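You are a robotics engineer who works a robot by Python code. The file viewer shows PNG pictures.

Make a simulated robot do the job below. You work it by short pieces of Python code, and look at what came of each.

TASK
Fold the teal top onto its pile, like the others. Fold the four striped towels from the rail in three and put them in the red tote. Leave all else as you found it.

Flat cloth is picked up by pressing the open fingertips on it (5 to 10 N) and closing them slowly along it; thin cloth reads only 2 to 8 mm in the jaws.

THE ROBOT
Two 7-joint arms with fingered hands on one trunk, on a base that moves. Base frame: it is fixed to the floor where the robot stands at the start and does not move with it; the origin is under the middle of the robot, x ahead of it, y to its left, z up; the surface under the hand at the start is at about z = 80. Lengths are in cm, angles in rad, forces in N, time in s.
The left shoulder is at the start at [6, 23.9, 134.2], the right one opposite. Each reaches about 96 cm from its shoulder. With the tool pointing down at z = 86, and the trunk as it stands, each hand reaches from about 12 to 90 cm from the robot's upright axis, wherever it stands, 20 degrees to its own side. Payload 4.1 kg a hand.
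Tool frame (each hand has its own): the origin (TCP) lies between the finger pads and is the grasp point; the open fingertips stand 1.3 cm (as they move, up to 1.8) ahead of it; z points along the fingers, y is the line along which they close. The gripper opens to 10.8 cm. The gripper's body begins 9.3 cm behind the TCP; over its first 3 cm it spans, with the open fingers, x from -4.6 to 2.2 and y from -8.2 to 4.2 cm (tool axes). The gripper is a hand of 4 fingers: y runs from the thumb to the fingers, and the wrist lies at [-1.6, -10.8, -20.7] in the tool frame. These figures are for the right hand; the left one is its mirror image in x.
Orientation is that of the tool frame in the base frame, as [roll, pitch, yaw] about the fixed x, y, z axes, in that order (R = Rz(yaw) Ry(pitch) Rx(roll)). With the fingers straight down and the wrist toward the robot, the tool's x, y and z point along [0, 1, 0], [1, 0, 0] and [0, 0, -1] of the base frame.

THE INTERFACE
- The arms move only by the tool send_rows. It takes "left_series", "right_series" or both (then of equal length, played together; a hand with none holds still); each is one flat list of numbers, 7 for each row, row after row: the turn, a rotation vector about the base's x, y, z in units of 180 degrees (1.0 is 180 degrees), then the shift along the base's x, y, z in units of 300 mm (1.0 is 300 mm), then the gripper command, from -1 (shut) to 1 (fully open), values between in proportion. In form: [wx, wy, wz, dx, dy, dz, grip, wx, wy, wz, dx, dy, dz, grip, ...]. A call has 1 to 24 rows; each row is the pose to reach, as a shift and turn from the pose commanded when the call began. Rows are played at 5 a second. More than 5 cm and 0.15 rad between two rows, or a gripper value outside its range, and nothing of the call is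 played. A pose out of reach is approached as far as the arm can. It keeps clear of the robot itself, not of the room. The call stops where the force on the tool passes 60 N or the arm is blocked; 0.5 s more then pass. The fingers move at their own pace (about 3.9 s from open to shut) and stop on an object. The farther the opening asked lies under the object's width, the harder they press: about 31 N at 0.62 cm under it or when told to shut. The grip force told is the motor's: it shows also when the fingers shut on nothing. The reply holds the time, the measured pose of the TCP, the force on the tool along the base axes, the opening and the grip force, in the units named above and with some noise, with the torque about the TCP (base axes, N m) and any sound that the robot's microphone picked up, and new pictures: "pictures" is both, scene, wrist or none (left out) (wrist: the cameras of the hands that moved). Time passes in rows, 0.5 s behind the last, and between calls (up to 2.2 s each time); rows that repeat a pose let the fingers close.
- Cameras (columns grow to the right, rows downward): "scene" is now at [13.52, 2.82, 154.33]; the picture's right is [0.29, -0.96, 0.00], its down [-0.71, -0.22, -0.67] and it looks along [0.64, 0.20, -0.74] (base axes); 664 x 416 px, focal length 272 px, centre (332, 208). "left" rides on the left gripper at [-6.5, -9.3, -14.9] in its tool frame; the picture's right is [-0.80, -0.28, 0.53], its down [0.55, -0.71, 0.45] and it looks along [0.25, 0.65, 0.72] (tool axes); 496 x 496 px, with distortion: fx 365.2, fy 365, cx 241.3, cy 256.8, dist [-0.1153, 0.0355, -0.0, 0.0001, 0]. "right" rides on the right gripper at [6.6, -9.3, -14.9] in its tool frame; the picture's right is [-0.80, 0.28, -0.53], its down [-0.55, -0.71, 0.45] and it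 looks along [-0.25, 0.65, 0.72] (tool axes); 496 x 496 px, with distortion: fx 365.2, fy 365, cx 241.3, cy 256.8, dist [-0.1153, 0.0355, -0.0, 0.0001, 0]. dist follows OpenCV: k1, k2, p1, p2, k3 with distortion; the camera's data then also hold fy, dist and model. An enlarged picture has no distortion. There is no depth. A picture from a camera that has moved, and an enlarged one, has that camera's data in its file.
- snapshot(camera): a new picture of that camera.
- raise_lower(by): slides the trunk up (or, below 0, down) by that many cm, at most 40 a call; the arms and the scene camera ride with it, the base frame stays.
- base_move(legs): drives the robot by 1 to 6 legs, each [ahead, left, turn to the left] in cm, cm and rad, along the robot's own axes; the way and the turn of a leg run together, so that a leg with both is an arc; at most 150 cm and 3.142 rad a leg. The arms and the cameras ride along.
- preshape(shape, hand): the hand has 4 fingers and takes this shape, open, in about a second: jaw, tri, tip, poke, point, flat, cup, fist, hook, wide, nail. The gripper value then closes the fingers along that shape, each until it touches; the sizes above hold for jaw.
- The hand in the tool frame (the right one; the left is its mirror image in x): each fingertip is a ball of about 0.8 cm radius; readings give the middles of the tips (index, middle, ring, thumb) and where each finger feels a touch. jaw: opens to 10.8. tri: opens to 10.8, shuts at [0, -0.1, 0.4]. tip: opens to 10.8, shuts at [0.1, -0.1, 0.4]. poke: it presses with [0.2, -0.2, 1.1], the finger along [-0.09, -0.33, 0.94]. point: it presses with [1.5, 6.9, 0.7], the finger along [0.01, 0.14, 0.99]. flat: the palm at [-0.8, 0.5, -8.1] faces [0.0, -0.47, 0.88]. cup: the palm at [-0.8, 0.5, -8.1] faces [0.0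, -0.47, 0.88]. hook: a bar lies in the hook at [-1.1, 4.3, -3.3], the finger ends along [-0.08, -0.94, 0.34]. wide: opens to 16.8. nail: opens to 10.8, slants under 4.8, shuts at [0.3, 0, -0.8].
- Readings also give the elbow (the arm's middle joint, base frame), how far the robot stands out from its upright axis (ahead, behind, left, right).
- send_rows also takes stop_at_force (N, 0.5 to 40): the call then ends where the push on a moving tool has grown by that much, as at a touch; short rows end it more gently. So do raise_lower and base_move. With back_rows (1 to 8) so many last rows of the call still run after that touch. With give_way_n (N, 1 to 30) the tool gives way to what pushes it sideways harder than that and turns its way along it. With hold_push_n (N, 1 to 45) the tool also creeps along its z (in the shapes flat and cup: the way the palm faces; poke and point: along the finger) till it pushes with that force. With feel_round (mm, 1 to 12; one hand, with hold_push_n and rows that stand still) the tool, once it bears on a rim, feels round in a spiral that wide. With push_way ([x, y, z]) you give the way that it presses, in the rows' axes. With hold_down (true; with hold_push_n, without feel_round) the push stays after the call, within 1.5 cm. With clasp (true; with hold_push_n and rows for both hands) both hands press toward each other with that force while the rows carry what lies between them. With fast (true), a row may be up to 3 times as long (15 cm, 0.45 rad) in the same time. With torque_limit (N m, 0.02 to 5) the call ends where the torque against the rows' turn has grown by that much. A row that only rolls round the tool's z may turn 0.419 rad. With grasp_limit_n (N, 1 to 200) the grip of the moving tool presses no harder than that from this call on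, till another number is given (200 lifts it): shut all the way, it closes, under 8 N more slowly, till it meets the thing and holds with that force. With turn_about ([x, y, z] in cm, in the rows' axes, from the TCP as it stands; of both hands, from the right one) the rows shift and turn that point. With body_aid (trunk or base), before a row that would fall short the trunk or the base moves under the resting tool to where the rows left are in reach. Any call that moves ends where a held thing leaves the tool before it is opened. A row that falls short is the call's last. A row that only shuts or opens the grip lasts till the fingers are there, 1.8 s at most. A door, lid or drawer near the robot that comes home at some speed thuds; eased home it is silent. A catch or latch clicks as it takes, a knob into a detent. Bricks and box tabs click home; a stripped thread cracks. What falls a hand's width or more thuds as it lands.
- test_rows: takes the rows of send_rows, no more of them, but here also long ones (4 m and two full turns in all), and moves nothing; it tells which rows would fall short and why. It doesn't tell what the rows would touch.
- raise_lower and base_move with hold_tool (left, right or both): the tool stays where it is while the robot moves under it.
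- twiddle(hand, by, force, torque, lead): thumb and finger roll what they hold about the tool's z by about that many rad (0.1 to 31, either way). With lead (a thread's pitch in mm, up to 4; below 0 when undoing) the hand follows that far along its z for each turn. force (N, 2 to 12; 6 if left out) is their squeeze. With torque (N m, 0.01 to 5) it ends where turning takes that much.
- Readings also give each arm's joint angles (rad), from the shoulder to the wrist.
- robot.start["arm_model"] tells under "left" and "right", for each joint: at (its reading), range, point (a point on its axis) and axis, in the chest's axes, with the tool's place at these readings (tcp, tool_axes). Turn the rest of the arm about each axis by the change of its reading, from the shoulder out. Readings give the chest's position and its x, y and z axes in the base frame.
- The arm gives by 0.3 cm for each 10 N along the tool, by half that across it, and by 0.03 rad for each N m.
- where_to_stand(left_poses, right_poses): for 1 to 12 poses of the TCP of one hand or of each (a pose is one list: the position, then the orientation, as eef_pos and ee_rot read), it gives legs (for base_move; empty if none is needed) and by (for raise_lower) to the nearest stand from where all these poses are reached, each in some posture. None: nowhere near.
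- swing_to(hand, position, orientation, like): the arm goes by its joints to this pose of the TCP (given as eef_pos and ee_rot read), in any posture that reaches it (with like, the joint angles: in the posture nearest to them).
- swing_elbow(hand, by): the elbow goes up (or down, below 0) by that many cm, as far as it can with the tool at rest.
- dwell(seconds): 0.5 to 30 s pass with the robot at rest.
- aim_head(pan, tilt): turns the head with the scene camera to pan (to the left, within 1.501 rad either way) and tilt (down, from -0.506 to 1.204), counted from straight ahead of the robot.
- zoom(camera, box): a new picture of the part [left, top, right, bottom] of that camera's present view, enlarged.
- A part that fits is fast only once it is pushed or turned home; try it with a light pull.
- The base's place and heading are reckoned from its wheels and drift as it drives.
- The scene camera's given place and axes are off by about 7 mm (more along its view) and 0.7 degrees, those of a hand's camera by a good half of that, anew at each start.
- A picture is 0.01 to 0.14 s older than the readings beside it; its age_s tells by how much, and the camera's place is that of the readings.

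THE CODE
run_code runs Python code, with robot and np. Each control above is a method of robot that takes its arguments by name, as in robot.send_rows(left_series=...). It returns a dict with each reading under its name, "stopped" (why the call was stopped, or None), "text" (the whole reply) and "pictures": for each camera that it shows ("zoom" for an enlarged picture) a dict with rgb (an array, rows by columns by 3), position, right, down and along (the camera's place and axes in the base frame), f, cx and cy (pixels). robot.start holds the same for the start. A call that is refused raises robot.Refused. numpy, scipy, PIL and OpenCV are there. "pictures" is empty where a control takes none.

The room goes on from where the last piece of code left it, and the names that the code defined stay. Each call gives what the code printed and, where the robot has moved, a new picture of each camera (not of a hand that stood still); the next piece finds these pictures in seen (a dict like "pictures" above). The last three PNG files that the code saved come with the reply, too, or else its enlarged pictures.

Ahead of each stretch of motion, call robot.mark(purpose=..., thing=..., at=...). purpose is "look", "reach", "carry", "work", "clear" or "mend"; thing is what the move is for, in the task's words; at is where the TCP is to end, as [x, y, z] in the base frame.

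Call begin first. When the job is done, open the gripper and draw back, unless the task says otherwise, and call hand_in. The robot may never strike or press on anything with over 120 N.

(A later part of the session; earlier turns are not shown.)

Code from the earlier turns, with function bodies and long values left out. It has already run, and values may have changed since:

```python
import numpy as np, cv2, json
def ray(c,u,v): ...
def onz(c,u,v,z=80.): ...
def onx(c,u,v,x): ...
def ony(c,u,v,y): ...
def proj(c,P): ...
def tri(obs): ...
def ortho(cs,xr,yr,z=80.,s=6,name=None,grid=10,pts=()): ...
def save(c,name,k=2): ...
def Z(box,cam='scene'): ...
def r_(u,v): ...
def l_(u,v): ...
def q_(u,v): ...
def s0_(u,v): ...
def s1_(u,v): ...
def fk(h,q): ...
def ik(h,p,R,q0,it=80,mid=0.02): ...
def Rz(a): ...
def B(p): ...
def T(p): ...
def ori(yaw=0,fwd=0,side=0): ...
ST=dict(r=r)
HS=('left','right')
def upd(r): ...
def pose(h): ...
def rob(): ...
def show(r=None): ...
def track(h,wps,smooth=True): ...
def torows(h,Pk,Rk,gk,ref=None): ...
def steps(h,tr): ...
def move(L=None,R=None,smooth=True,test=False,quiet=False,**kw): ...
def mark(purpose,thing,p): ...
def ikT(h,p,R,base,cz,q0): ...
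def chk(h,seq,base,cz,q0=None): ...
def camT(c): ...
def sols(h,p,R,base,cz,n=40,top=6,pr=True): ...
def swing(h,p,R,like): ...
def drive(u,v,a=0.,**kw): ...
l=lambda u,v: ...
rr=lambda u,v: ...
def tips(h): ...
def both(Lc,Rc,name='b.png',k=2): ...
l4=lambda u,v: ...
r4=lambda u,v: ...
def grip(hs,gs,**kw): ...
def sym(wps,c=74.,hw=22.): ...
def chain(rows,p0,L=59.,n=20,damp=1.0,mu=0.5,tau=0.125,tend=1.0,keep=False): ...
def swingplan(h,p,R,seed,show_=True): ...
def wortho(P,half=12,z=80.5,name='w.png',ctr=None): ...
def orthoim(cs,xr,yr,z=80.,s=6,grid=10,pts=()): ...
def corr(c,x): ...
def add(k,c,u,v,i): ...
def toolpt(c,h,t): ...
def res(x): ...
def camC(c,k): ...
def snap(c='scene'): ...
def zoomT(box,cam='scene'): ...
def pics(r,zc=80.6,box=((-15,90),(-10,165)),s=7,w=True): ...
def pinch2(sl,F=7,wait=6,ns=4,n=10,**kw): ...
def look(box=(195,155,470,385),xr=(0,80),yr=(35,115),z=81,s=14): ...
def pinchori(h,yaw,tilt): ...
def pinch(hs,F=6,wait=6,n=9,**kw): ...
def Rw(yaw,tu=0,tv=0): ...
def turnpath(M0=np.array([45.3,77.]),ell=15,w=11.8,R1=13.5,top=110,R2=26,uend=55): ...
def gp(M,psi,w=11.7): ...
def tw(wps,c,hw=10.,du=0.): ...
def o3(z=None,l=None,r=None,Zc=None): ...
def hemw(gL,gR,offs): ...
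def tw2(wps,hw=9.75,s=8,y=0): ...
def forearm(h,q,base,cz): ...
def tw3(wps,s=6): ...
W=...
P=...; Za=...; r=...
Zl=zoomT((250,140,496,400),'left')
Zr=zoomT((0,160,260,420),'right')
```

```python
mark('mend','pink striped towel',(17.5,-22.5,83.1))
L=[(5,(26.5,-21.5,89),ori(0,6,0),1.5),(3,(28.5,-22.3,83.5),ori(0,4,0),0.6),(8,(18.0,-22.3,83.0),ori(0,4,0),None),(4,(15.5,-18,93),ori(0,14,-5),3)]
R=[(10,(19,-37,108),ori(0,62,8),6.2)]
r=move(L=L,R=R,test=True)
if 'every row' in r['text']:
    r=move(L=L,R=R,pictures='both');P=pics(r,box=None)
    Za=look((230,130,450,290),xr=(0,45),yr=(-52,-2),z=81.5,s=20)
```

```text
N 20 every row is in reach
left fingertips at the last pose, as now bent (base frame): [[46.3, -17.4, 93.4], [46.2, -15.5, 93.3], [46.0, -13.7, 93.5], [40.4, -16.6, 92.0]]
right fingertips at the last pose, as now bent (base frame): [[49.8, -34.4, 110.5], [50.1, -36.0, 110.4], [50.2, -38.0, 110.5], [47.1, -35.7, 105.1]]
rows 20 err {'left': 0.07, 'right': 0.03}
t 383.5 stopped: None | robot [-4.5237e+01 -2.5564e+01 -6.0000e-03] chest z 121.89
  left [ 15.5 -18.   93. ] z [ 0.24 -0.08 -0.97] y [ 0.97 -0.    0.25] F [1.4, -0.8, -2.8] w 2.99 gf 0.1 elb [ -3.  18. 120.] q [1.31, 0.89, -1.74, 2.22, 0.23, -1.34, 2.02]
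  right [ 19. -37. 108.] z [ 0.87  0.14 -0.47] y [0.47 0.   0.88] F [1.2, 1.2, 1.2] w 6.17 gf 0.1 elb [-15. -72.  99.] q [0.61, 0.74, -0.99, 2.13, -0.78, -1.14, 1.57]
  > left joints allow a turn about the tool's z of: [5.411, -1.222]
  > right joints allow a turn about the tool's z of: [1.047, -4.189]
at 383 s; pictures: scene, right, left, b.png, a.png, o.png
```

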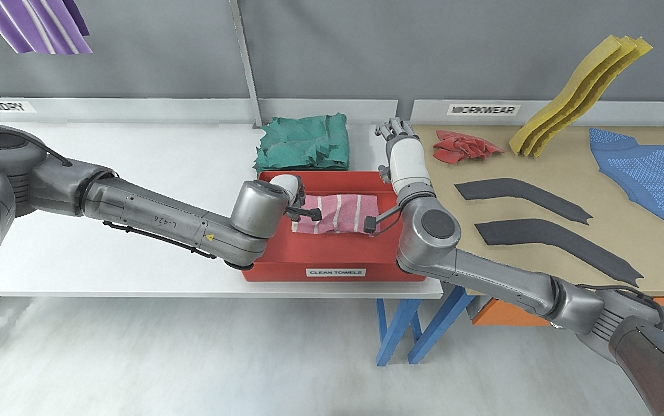

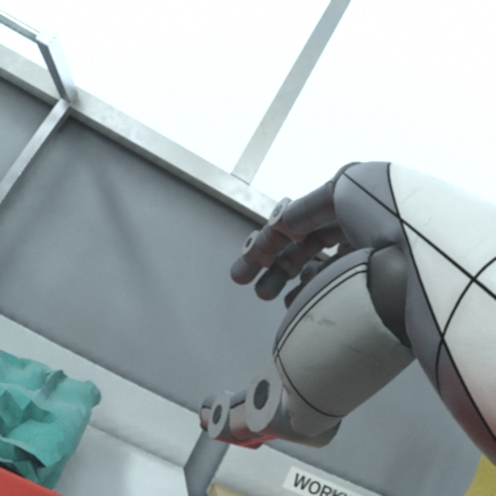

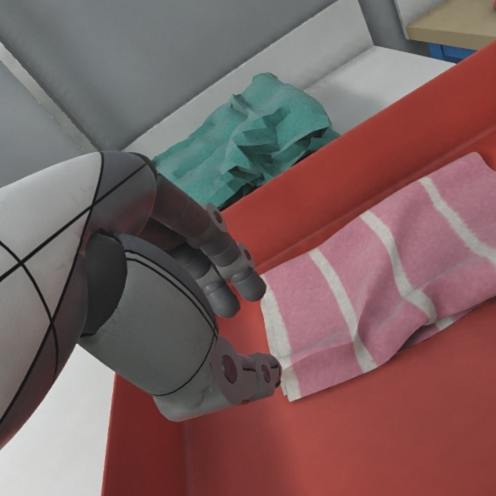

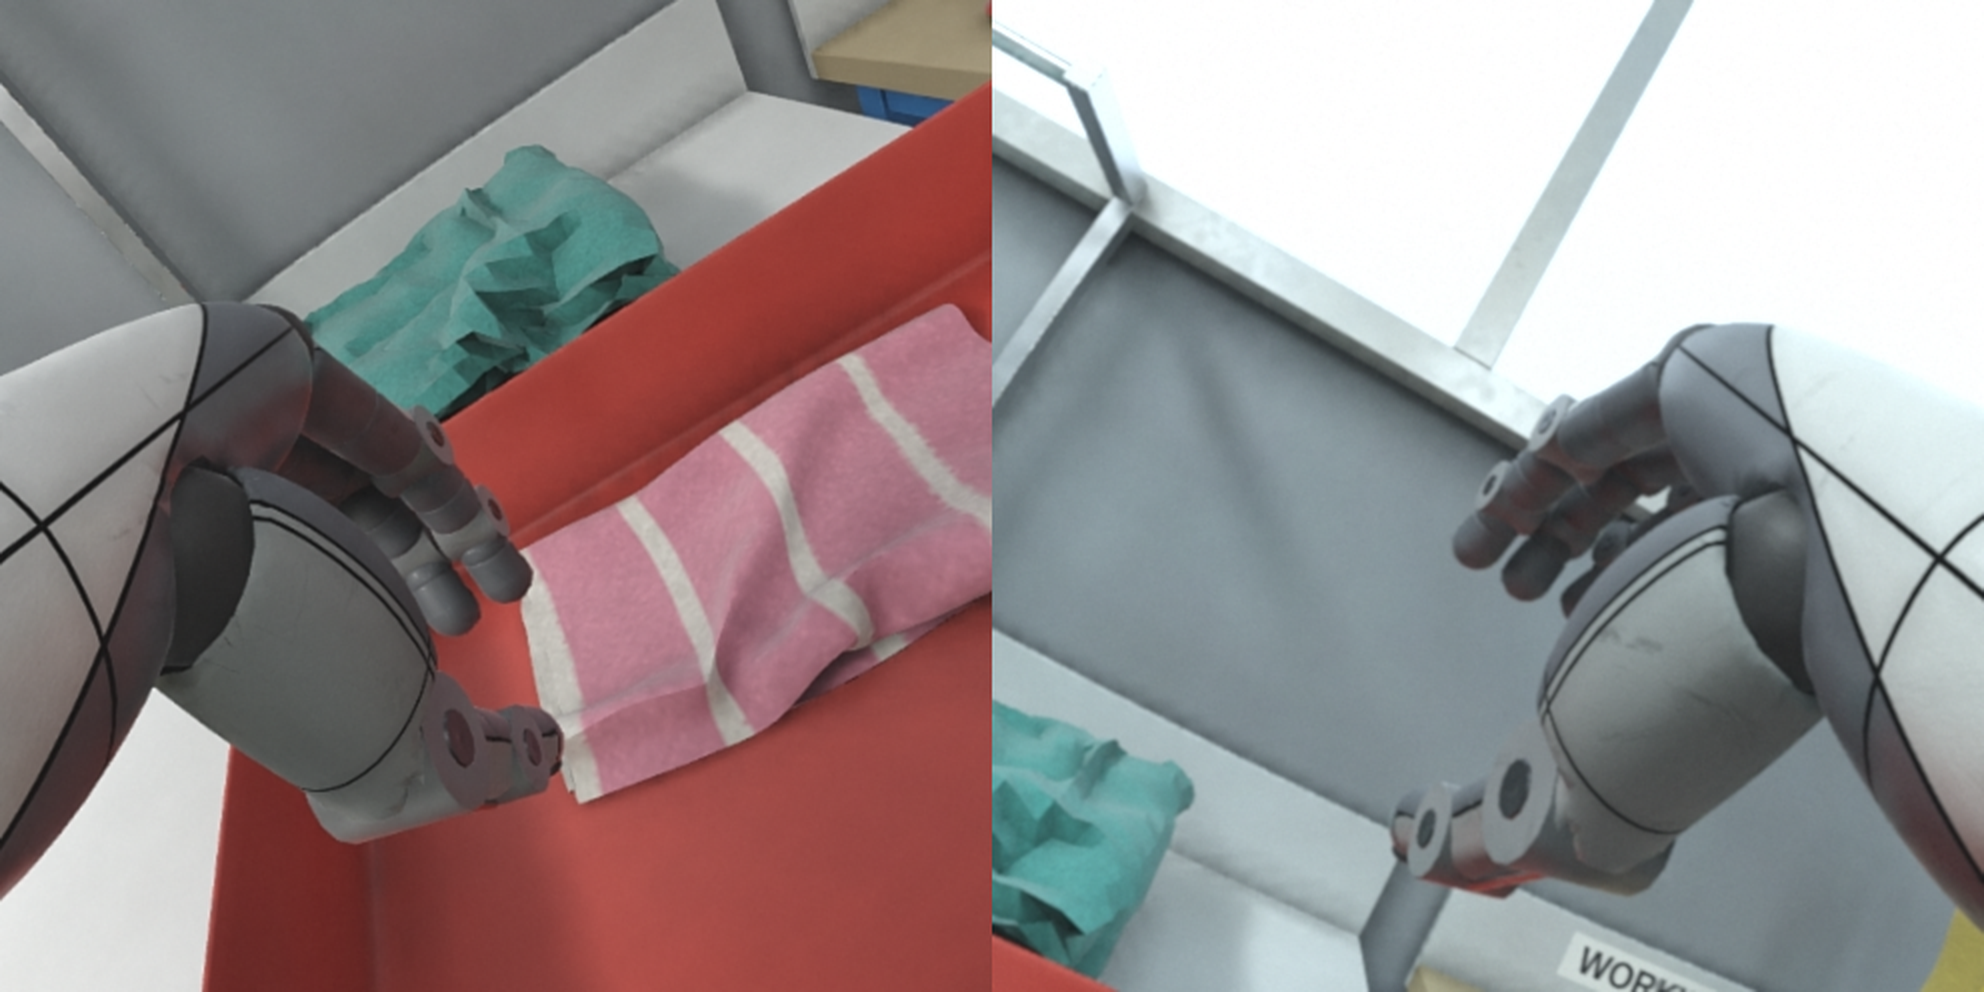

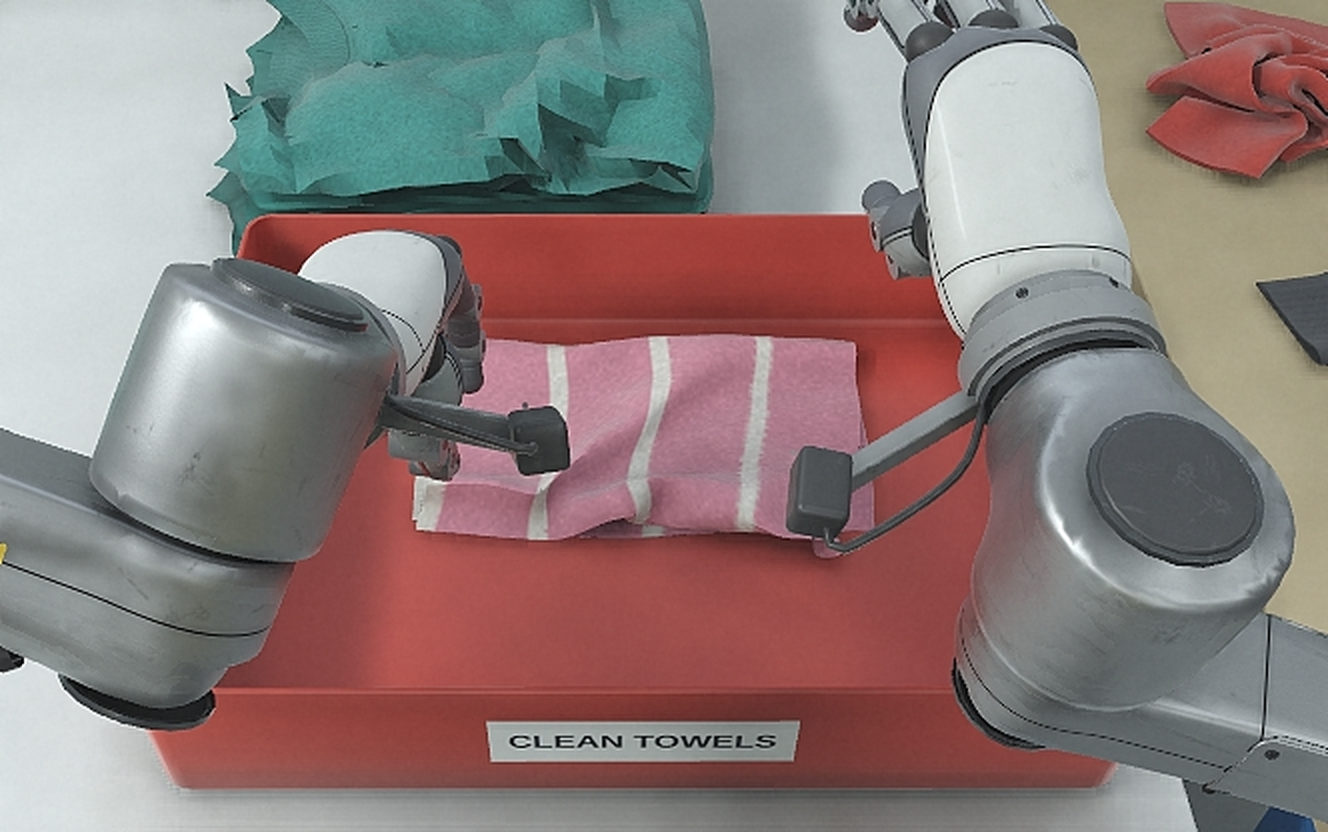

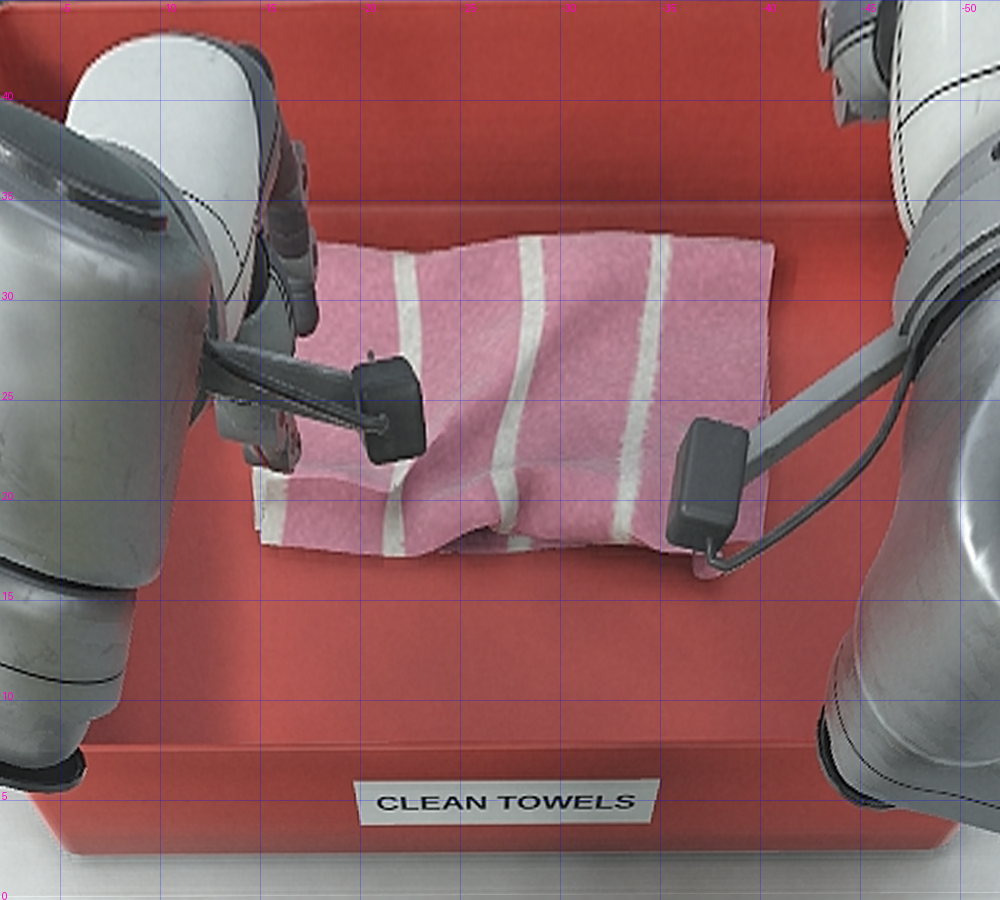

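```python
Zc=zoomT((245,105,360,177));save(Zc,'a.png',2)
Zl=zoomT((140,50,360,230),'left');save(Zl,'p.png',2)
```

```text
at 383 s; pictures: a.png, p.png
```

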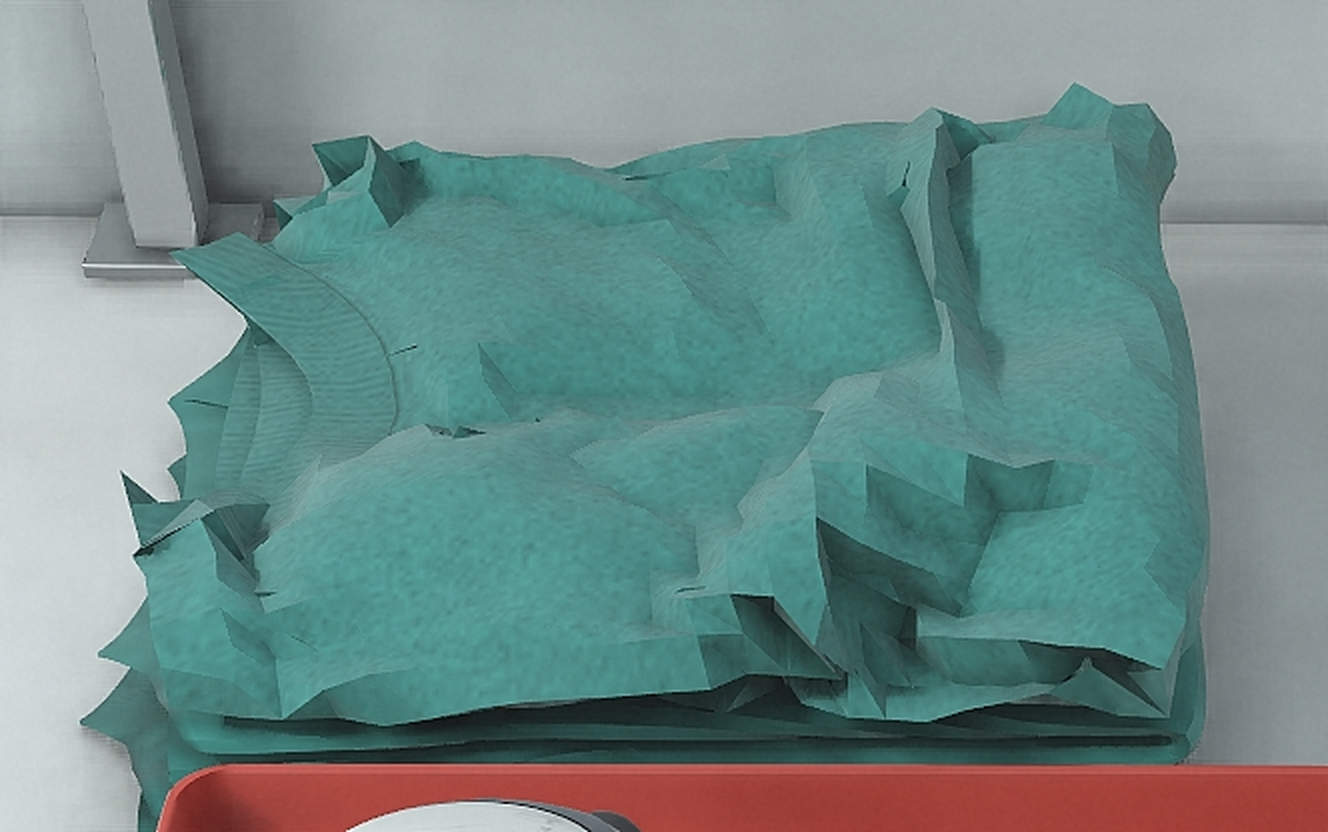

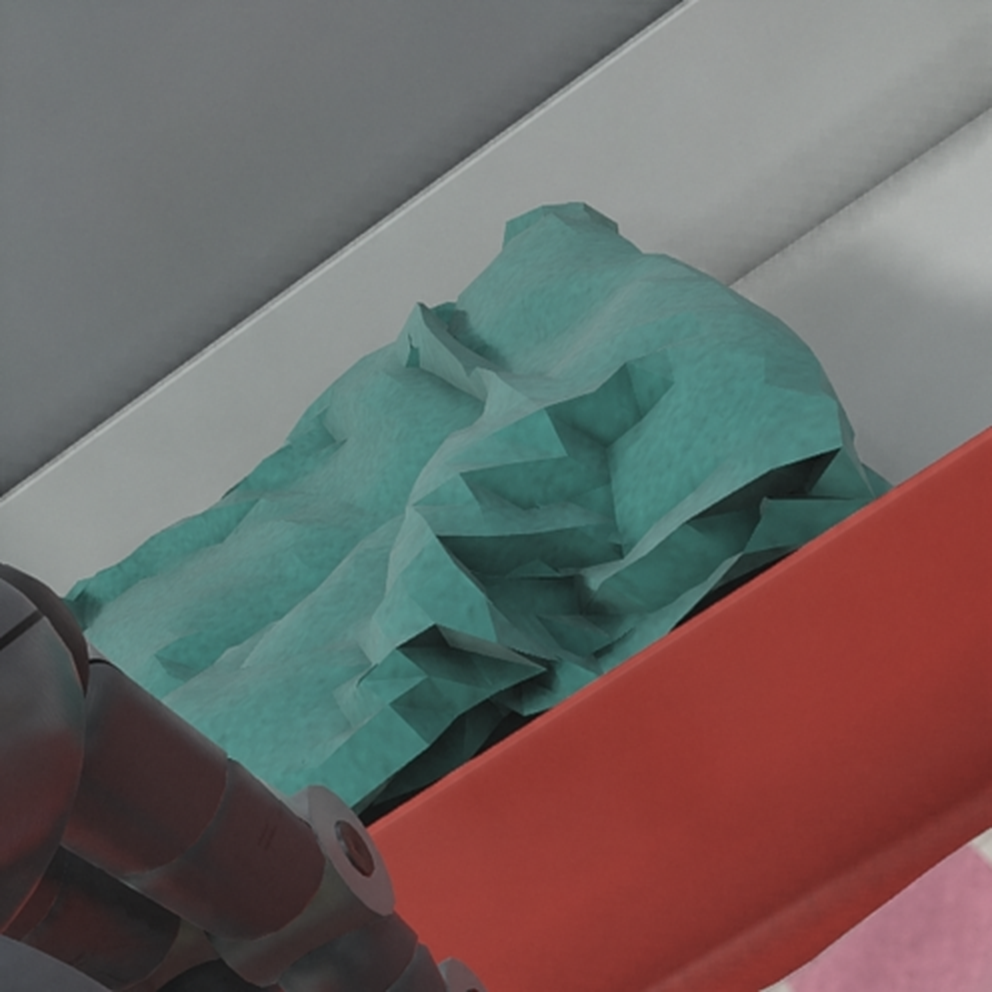

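```python
for nm,a,b in [('p1',(818,518),(437,535)),('p2',(965,457),(545,410)),('p3',(935,108),(420,305)),('p4',(1052,461),(628,362)),('p5',(773,598),(437,627)),('nearRcorner',(1163,668),(840,448)),('p6',(810,447),(414,505)),('valley',(965,612),(622,555)),('mid',(513,420),(168,678)),('ridge2',(945,315),(482,370)),('slit',(688,590),(358,680))]:
    print(nm,tri([(Zc,a[0]/2,a[1]/2),(Zl,b[0]/2,b[1]/2)]))
```

```text
p1 (array([ 44.13, -21.07,  91.06]), [0.06, 0.06])
p2 (array([ 46.76, -25.22,  91.34]), [0.09, 0.09])
p3 (array([ 69.27, -24.09,  90.26]), [0.18, 0.18])
p4 (array([ 46.93, -27.75,  91.1 ]), [0.13, 0.13])
p5 (array([ 42.31, -19.84,  89.64]), [0.06, 0.06])
nearRcorner (array([ 41.17, -30.79,  88.14]), [0.04, 0.04])
p6 (array([ 48.11, -20.73,  90.77]), [0.12, 0.12])
valley (array([ 44.94, -25.12,  87.29]), [0.03, 0.03])
mid (array([ 50.72, -11.44,  89.86]), [0.17, 0.17])
ridge2 (array([ 55.35, -24.54,  90.76]), [0.11, 0.11])
slit (array([ 43.08, -17.29,  89.32]), [0.03, 0.03])
at 383 s; pictures: none, as the robot has not moved
```

```python
mark('reach','purple striped towel',(59,57,117))
b=rob();W=tw([(8,42,111,64,8,0,6.2,11)],b[1],du=b[0]+22)
r=move(**W,test=True)
if 'every row' in r['text']:
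    r=move(**W)
    for h in HS:
        pts,ax=forearm(h,ST['r'][h+'_joint angles'],rob(),ST['r']['chest position'][2]);print(h,pts[3:6].round(0).tolist(),ax[3].round(2),ax[5].round(2))
    if min(ST['r'][h+'_elbow'][2] for h in HS)>99:
        r=drive(-22,57,0.)
        S=snap();Zq=zoomT((240,20,424,135));save(Zq,'a.png',2)
        P={k:snap(k) for k in HS};both(P['left'],P['right']);Lc,Rc=P['left'],P['right']
```

```text
N 8 every row is in reach
left fingertips at the last pose, as now bent (base frame): [[47.4, -13.8, 112.8], [47.5, -12.0, 112.7], [47.3, -10.3, 112.9], [45.4, -13.0, 108.8]]
right fingertips at the last pose, as now bent (base frame): [[49.8, -33.9, 114.3], [50.2, -35.6, 114.3], [50.2, -37.6, 114.3], [46.6, -35.4, 107.3]]
rows 8 err {'left': 0.07, 'right': 0.02}
t 385.5 stopped: None | robot [-4.5236e+01 -2.5554e+01 -6.0000e-03] chest z 121.94
  left [ 18.7 -14.6 111. ] z [ 0.89 -0.14 -0.44] y [ 0.44 -0.01  0.9 ] F [-1.3, 3.6, -4.4] w 6.02 gf 0.2 elb [ -6.  22. 121.] q [1.28, 1.0, -1.78, 2.21, -0.65, -1.56, 2.12]
  right [ 18.8 -36.6 111. ] z [ 0.89  0.13 -0.43] y [ 0.43 -0.01  0.9 ] F [3.1, -0.2, -0.1] w 6.17 gf 0.0 elb [-14. -71. 100.] q [0.64, 0.73, -0.98, 2.15, -0.77, -1.18, 1.52]
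  > left joints allow a turn about the tool's z of: [4.712, -1.92]
  > right joints allow a turn about the tool's z of: [1.92, -2.443]
left [[-6.0, 22.0, 121.0], [-3.0, 13.0, 115.0], [-5.0, -10.0, 111.0]] [-0.4   0.42 -0.81] [ 0.23  0.45 -0.87]
right [[-14.0, -71.0, 100.0], [-9.0, -61.0, 100.0], [-5.0, -41.0, 110.0]] [ 0.52 -0.29  0.8 ] [-0.19 -0.13  0.97]
t 390.3 stopped: None | robot [-2.1572e+01  5.5598e+01 -1.0000e-03] chest z 121.94
  left [ 42.5  67.1 111. ] z [ 0.89 -0.13 -0.44] y [ 0.44 -0.    0.9 ] F [0.8, 1.8, -1.9] w 6.02 gf 0.2 elb [ 17. 103. 121.] q [1.28, 1.01, -1.78, 2.21, -0.65, -1.56, 2.12]
  right [ 42.6  45.1 111. ] z [ 0.89  0.14 -0.43] y [ 0.43 -0.    0.9 ] F [1.8, 0.7, -0.4] w 6.17 gf 0.0 elb [ 10.  10. 100.] q [0.64, 0.73, -0.98, 2.15, -0.77, -1.18, 1.52]
at 390 s; pictures: scene, right, left, a.png, b.png
```

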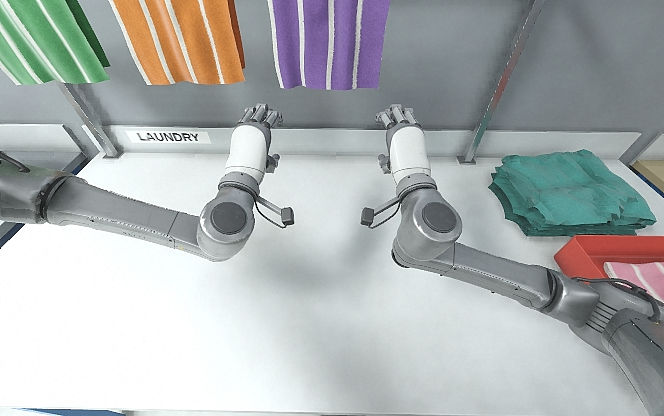

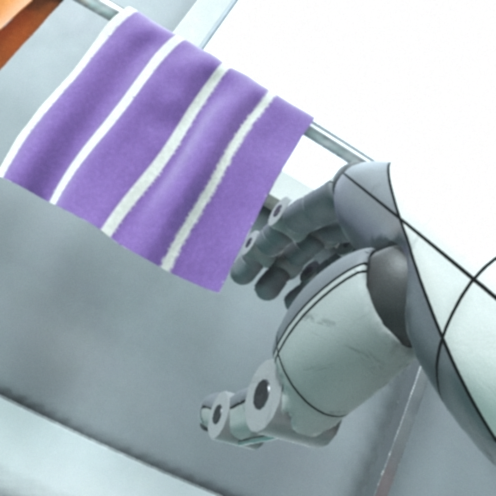

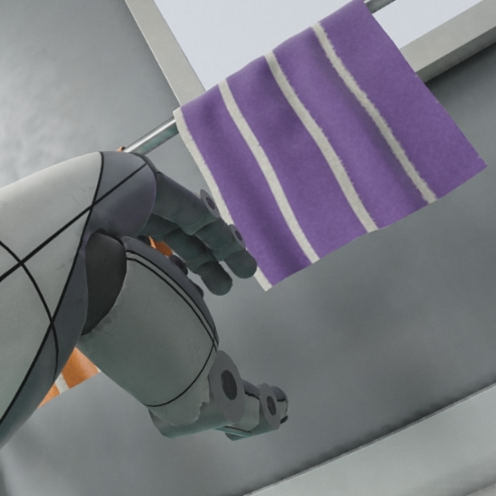

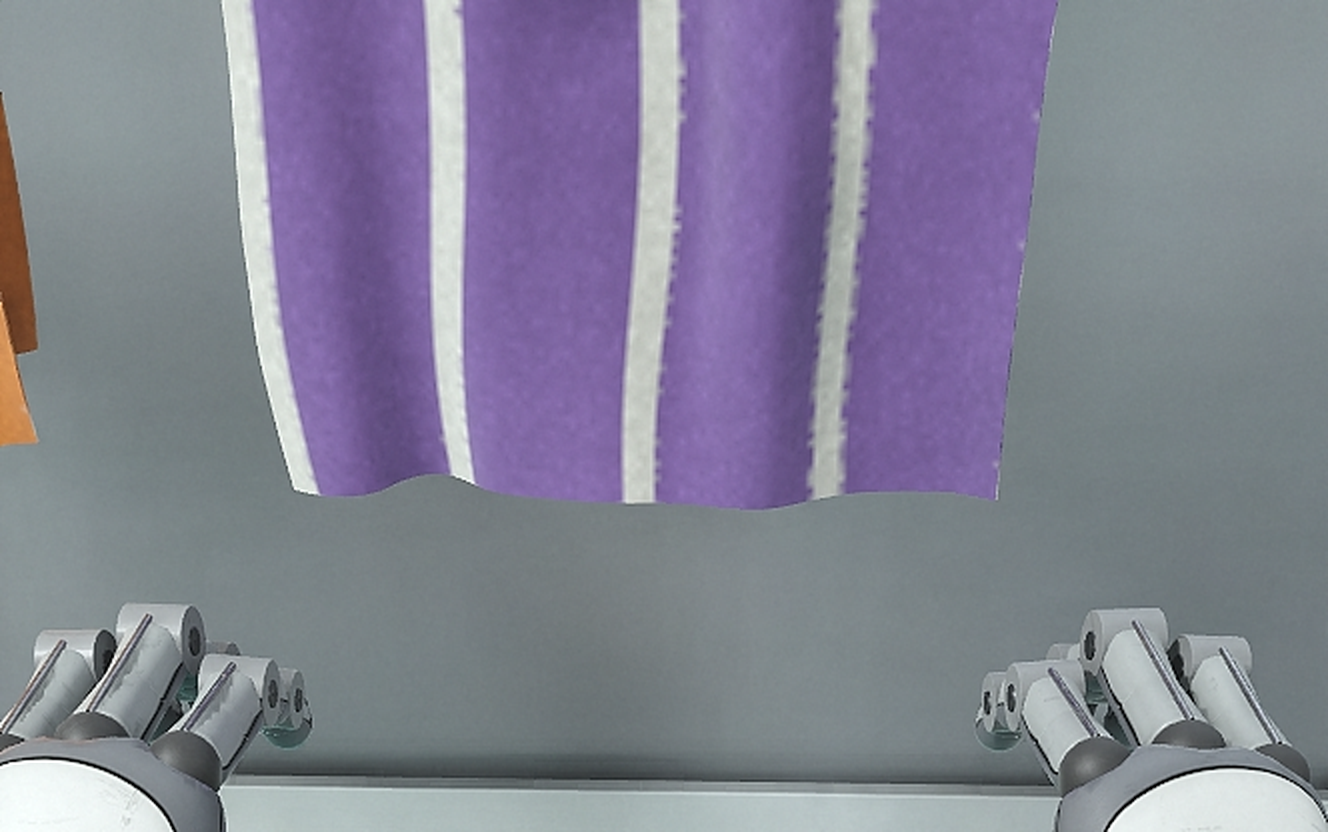

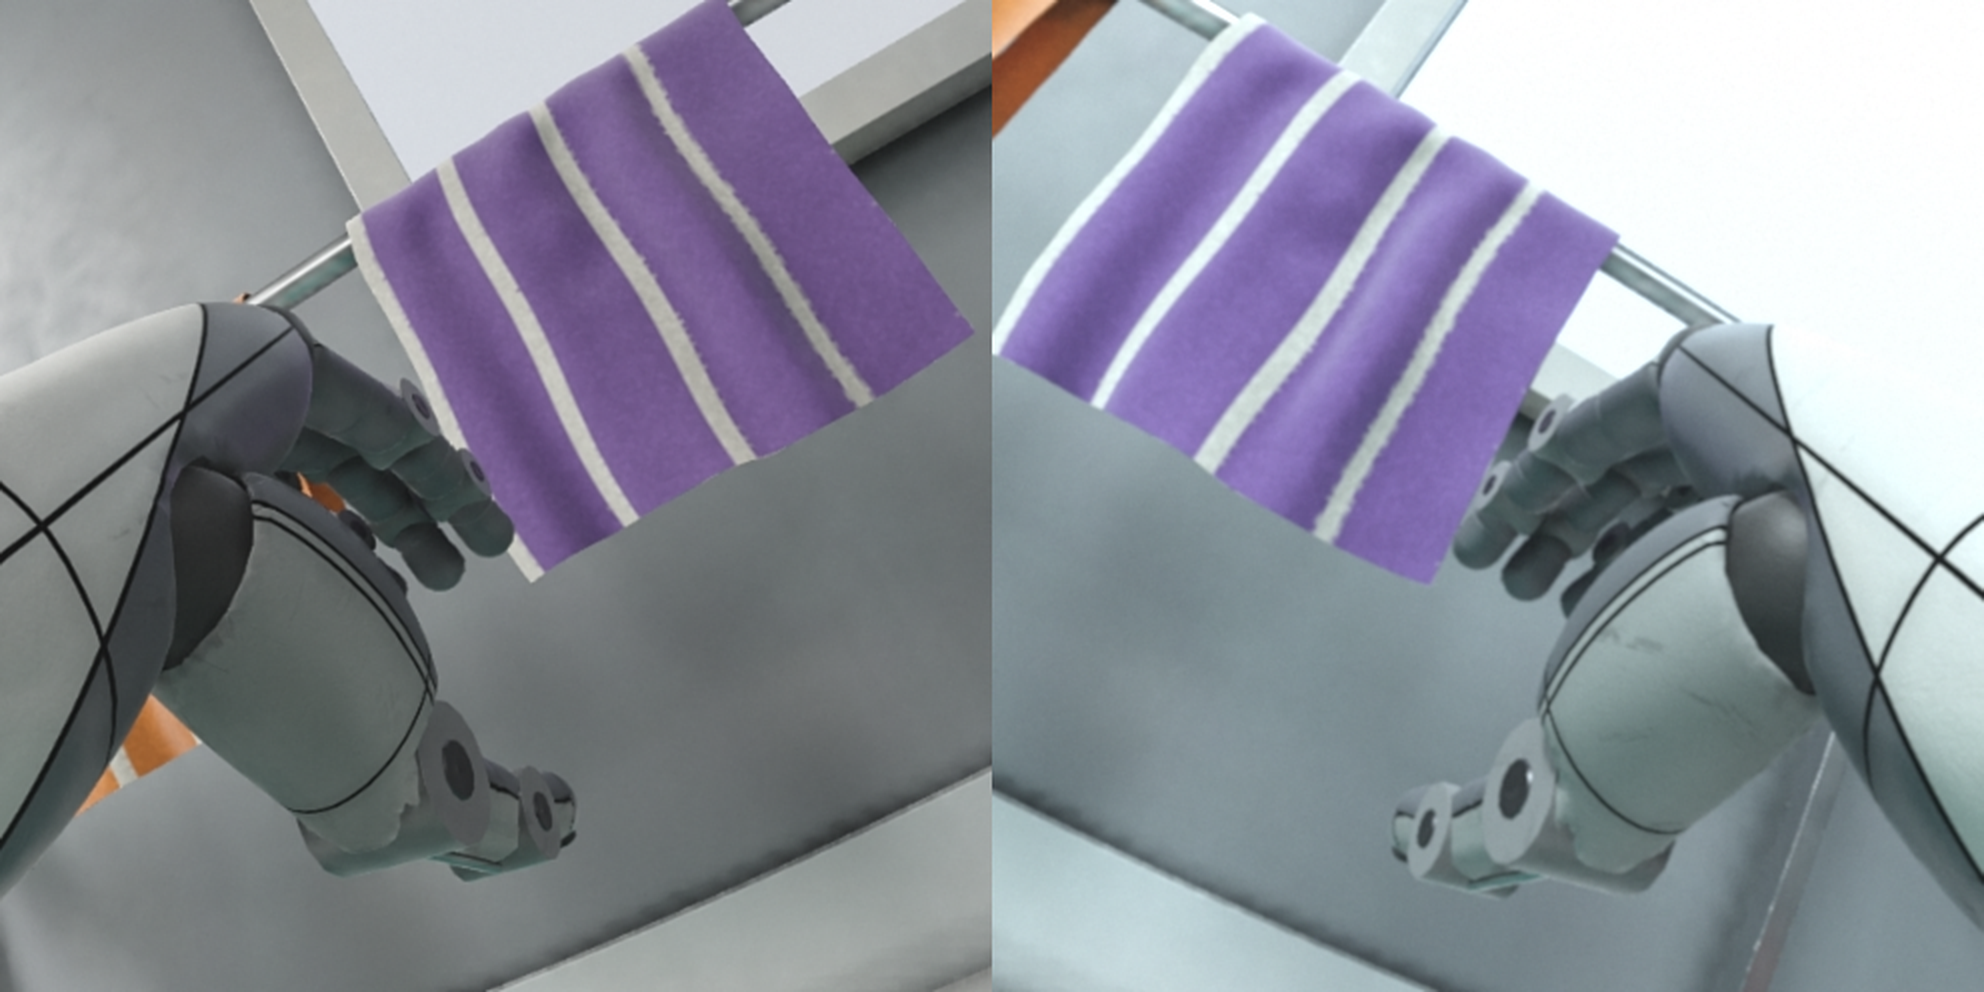

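```python
cl=o3((294,490),(532,583),None,Zq);cr=o3((997,499),(975,331),(1432,585),Zq)
s1=o3((462,480),(631,523),(1098,405),Zq);s3=o3((826,496),(865,403),(1325,538),Zq)
print(cl,s1,o3((638,502),(747,461),(1205,467),Zq),s3,cr,sep='\n')
def hempt(Zc,px,a,b):
    "point on the scene ray through px whose height fits the straight line a-b"
    d=ray(Zc,px[0]/2,px[1]/2);o=np.array(Zc['position']);p=o+d*70
    for i in range(5):
        z=np.interp(p[1],sorted([a[1],b[1]]),[a[2],b[2]] if a[1]<b[1] else [b[2],a[2]]);p=o+d*(z-o[2])/d[2]
    return p.round(1)
for px in [(340,497),(370,494),(400,483)]: print('L',hempt(Zq,px,cl[0],s1[0]))
for px in [(960,494),(930,492),(900,491)]: print('R',hempt(Zq,px,cr[0],s3[0]))
```

```text
(array([ 59.28,  67.97, 114.59]), [0.08, 0.08])
(array([ 59.6 ,  62.36, 114.87]), [0.1, 0.07, 0.05])
(array([ 58.5 ,  56.43, 114.63]), [0.15, 0.12, 0.08])
(array([ 59.43,  50.17, 114.5 ]), [0.15, 0.07, 0.08])
(array([ 58.46,  44.64, 114.82]), [0.13, 0.12, 0.04])
L [ 58.6  66.4 114.7]
L [ 58.7  65.5 114.7]
L [ 59.5  64.5 114.8]
R [ 59.2  45.9 114.7]
R [ 59.4  46.8 114.7]
R [ 59.6  47.8 114.6]
at 390 s; pictures: none, as the robot has not moved
```

```python
def takehem(gL,gR):
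    W=hemw(gL,gR,[(5,-10,-5.5,92,6.0),(5,-3.5,-3.8,117,6.0),(3,-0.3,-1.2,118,5.6),(4,0,0,118,3.6),(8,0,0,118,0),(1,0,0,118,0)])
    r=move(**W,test=True)
    if 'every row' not in r['text']: return None
    r=move(**W,pictures='both');P=pics(r,box=None);print([tips(h).round(1).tolist() for h in HS])
    Za=zoomT((240,20,424,135));save(Za,'a.png',2);return r
r=takehem((59.2,65.9,116.7),(59.8,46.7,116.8))
```

```text
N 26 every row is in reach
left fingertips at the last pose, as now bent (base frame): [[78.5, 69.4, 120.2], [78.5, 71.2, 120.3], [78.2, 73.1, 120.3], [82.0, 71.0, 113.4]]
right fingertips at the last pose, as now bent (base frame): [[80.5, 52.2, 120.3], [80.8, 50.4, 120.5], [80.8, 48.5, 120.4], [84.3, 51.2, 113.5]]
rows 26 err {'left': 0.13, 'right': 0.08}
t 398.8 stopped: None | robot [-2.1573e+01  5.5588e+01 -1.0000e-03] chest z 122.03
  left [ 59.1  66.  116.8] z [ 0.87 -0.13  0.47] y [-0.47 -0.01  0.88] F [1.7, 2.3, -3.9] w 0.2 gf 30.7 elb [ 23.  89. 114.] q [1.24, 0.57, -1.69, 0.92, -1.31, -1.68, 2.7]
  right [ 59.7  46.8 116.8] z [0.87 0.14 0.47] y [-0.47 -0.    0.88] F [0.5, 1.0, 0.1] w 0.27 gf 31.3 elb [ 21.  23. 106.] q [1.0, 0.46, -1.01, 0.86, -1.9, -1.36, 2.72]
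  > left_mean force: [1.35, 3.35, -3.55]
  > right_mean force: [2.29, 0.54, 0.05]
  > left joints allow a turn about the tool's z of: [5.061, -0.349]
  > right joints allow a turn about the tool's z of: [0.349, -1.92]
[[[58.9, 64.8, 118.0], [59.2, 66.8, 117.7], [59.3, 68.6, 117.4], [58.6, 65.6, 117.1]], [[59.5, 47.7, 118.1], [59.8, 45.7, 117.4], [59.9, 44.0, 117.3], [59.2, 47.1, 117.0]]]
at 399 s; pictures: scene, right, left, b.png, a.png
```

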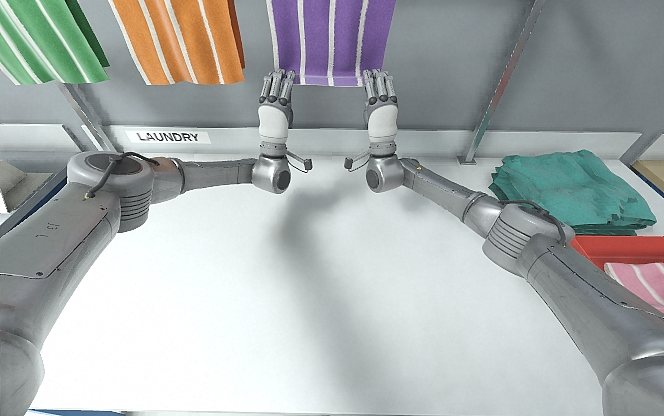

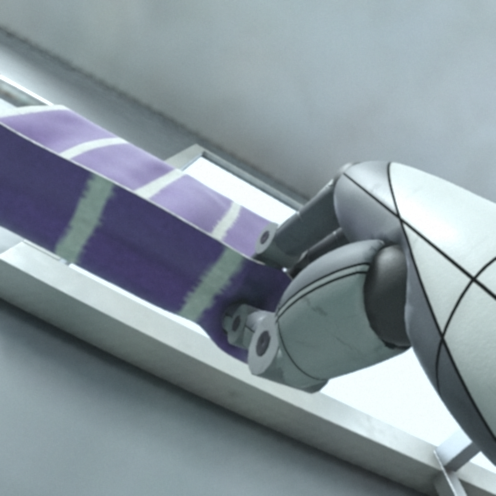

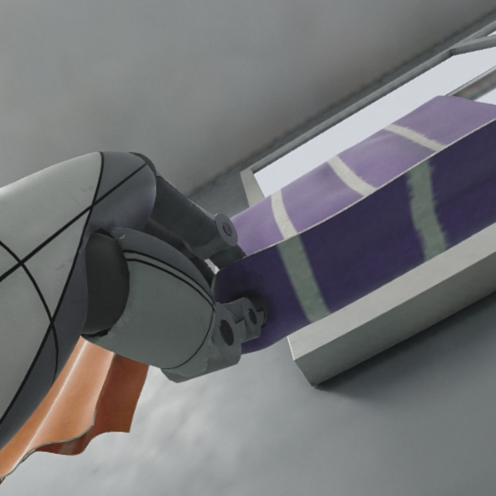

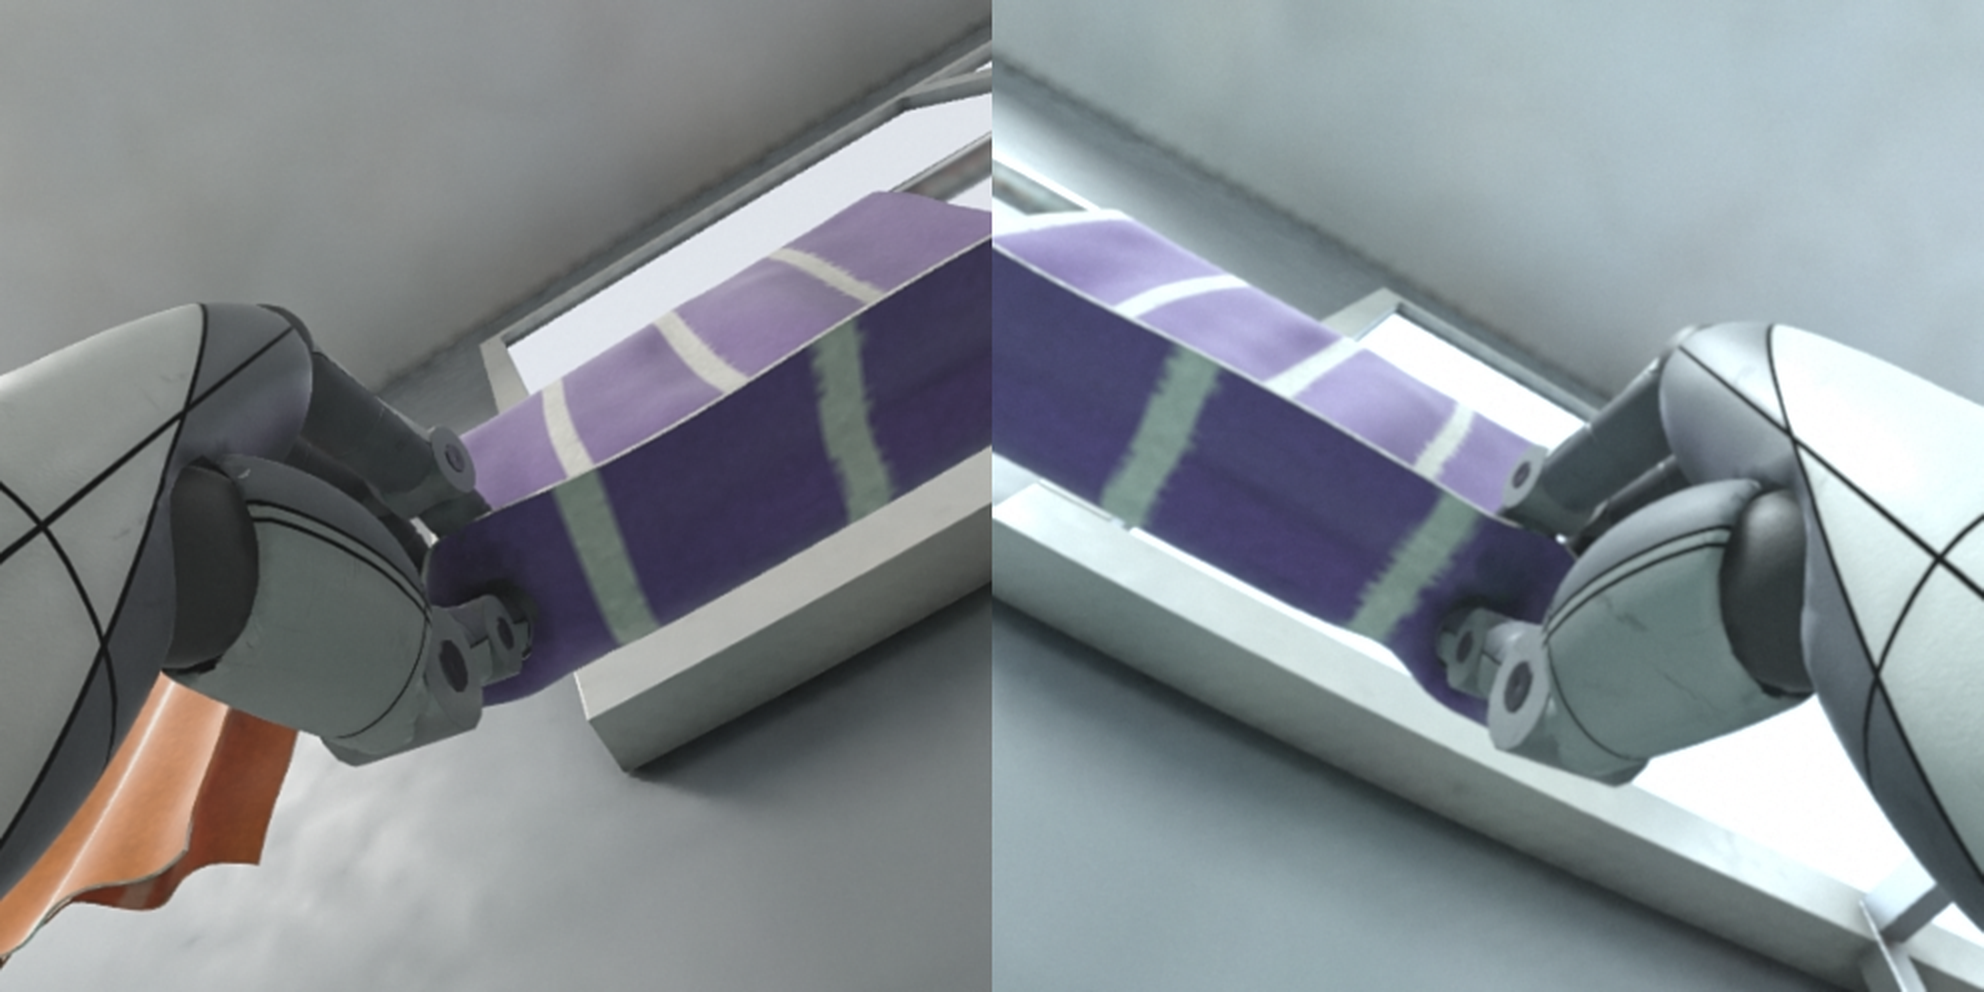

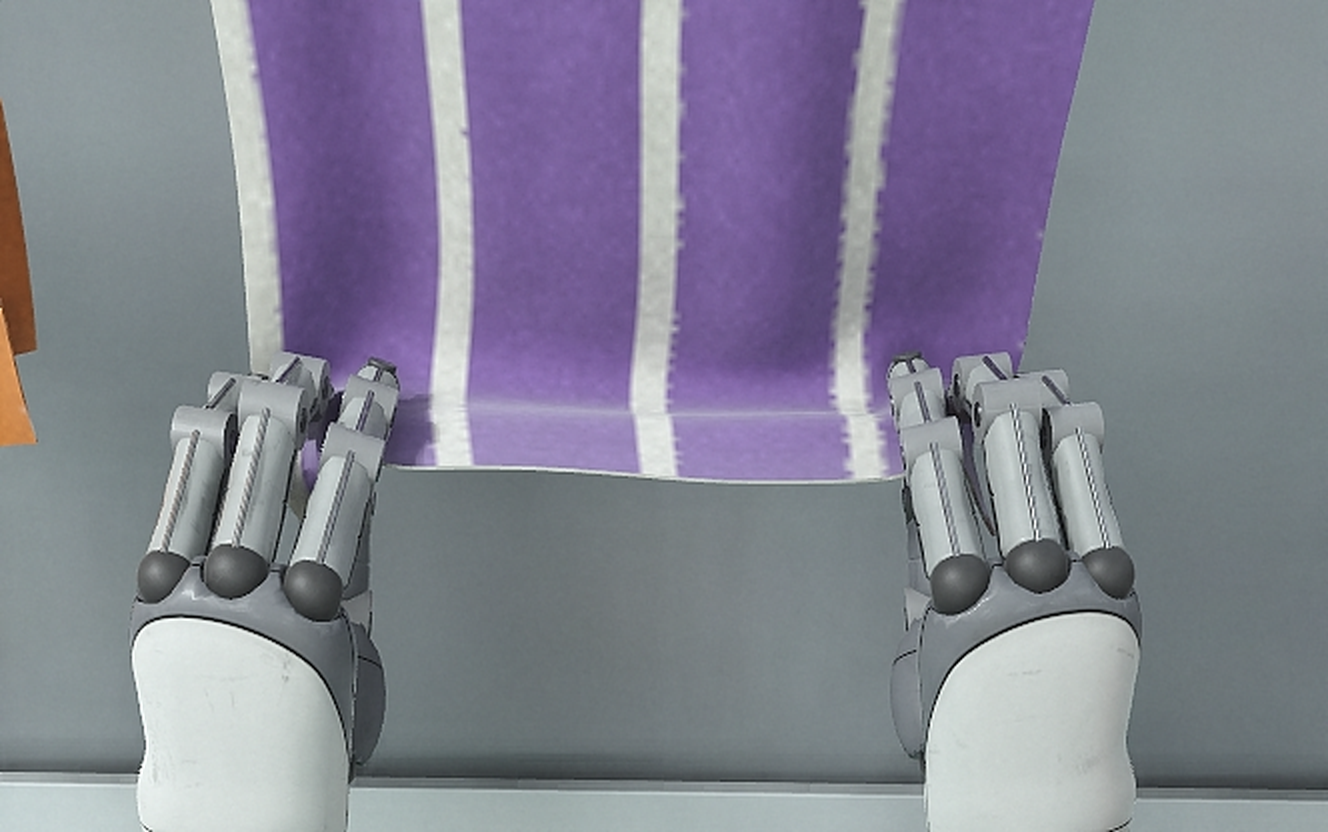

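```python
def pulloff(name,vc,hw):
    mark('carry',name,(8,vc,84))
    r=drive(-43,rob()[1],0.)
    W=tw([(5,29,126,102,8),(5,19,130,84,8),(2,18.5,130,82,8),(6,37,128,78,8),(7,53,124,72,8)],vc,hw=hw)
    r=move(**W,test=True)
    if 'every row' not in r['text']: return None
    r=move(**W,pictures='both');return r
r=pulloff('purple striped towel',56.3,9.6)
Za=zoomT((250,30,420,190));save(Za,'a.png',2)
```

```text
t 401.3 stopped: None | robot [-4.2263e+01  5.5562e+01 -2.0000e-03] chest z 122.03
  left [ 38.5  65.9 116.6] z [ 0.87 -0.14  0.47] y [-0.47 -0.    0.88] F [2.0, 0.4, -3.7] w 0.19 gf 31.3 elb [  3.  89. 114.] q [1.24, 0.56, -1.69, 0.91, -1.31, -1.68, 2.7]
  right [ 39.1  46.7 116.7] z [0.87 0.14 0.47] y [-0.47 -0.    0.88] F [1.6, 0.7, 0.1] w 0.27 gf 30.6 elb [ -0.  23. 106.] q [1.0, 0.45, -1.01, 0.86, -1.9, -1.36, 2.73]
N 25 every row is in reach
left fingertips at the last pose, as now bent (base frame): [[74.5, 68.7, 125.1], [74.3, 70.9, 124.6], [74.1, 72.6, 124.3], [73.6, 69.6, 124.6]]
right fingertips at the last pose, as now bent (base frame): [[75.9, 51.8, 125.2], [75.8, 49.8, 124.5], [75.9, 48.1, 124.3], [75.0, 51.2, 124.7]]
rows 25 err {'left': 0.08, 'right': 0.07}
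t 408.2 stopped: None | robot [-4.2253e+01  5.5561e+01 -2.0000e-03] chest z 121.93
  left [ 53.1  65.9 123.9] z [ 0.94 -0.14 -0.3 ] y [0.31 0.   0.95] F [-0.9, 1.9, -0.7] w 0.03 gf 30.8 elb [  4.  91. 124.] q [1.48, 0.69, -1.57, 1.03, -0.69, -0.76, 2.48]
  right [ 53.   46.8 124. ] z [ 0.94  0.13 -0.31] y [ 0.31 -0.01  0.95] F [1.9, 1.3, 0.4] w 0.14 gf 31.4 elb [  3.  25. 112.] q [1.17, 0.44, -0.76, 0.95, -1.01, -0.49, 2.0]
  > left joints allow a turn about the tool's z of: [0.698, -2.443]
  > right joints allow a turn about the tool's z of: [2.443, -0.698]
at 408 s; pictures: scene, right, left, a.png
```

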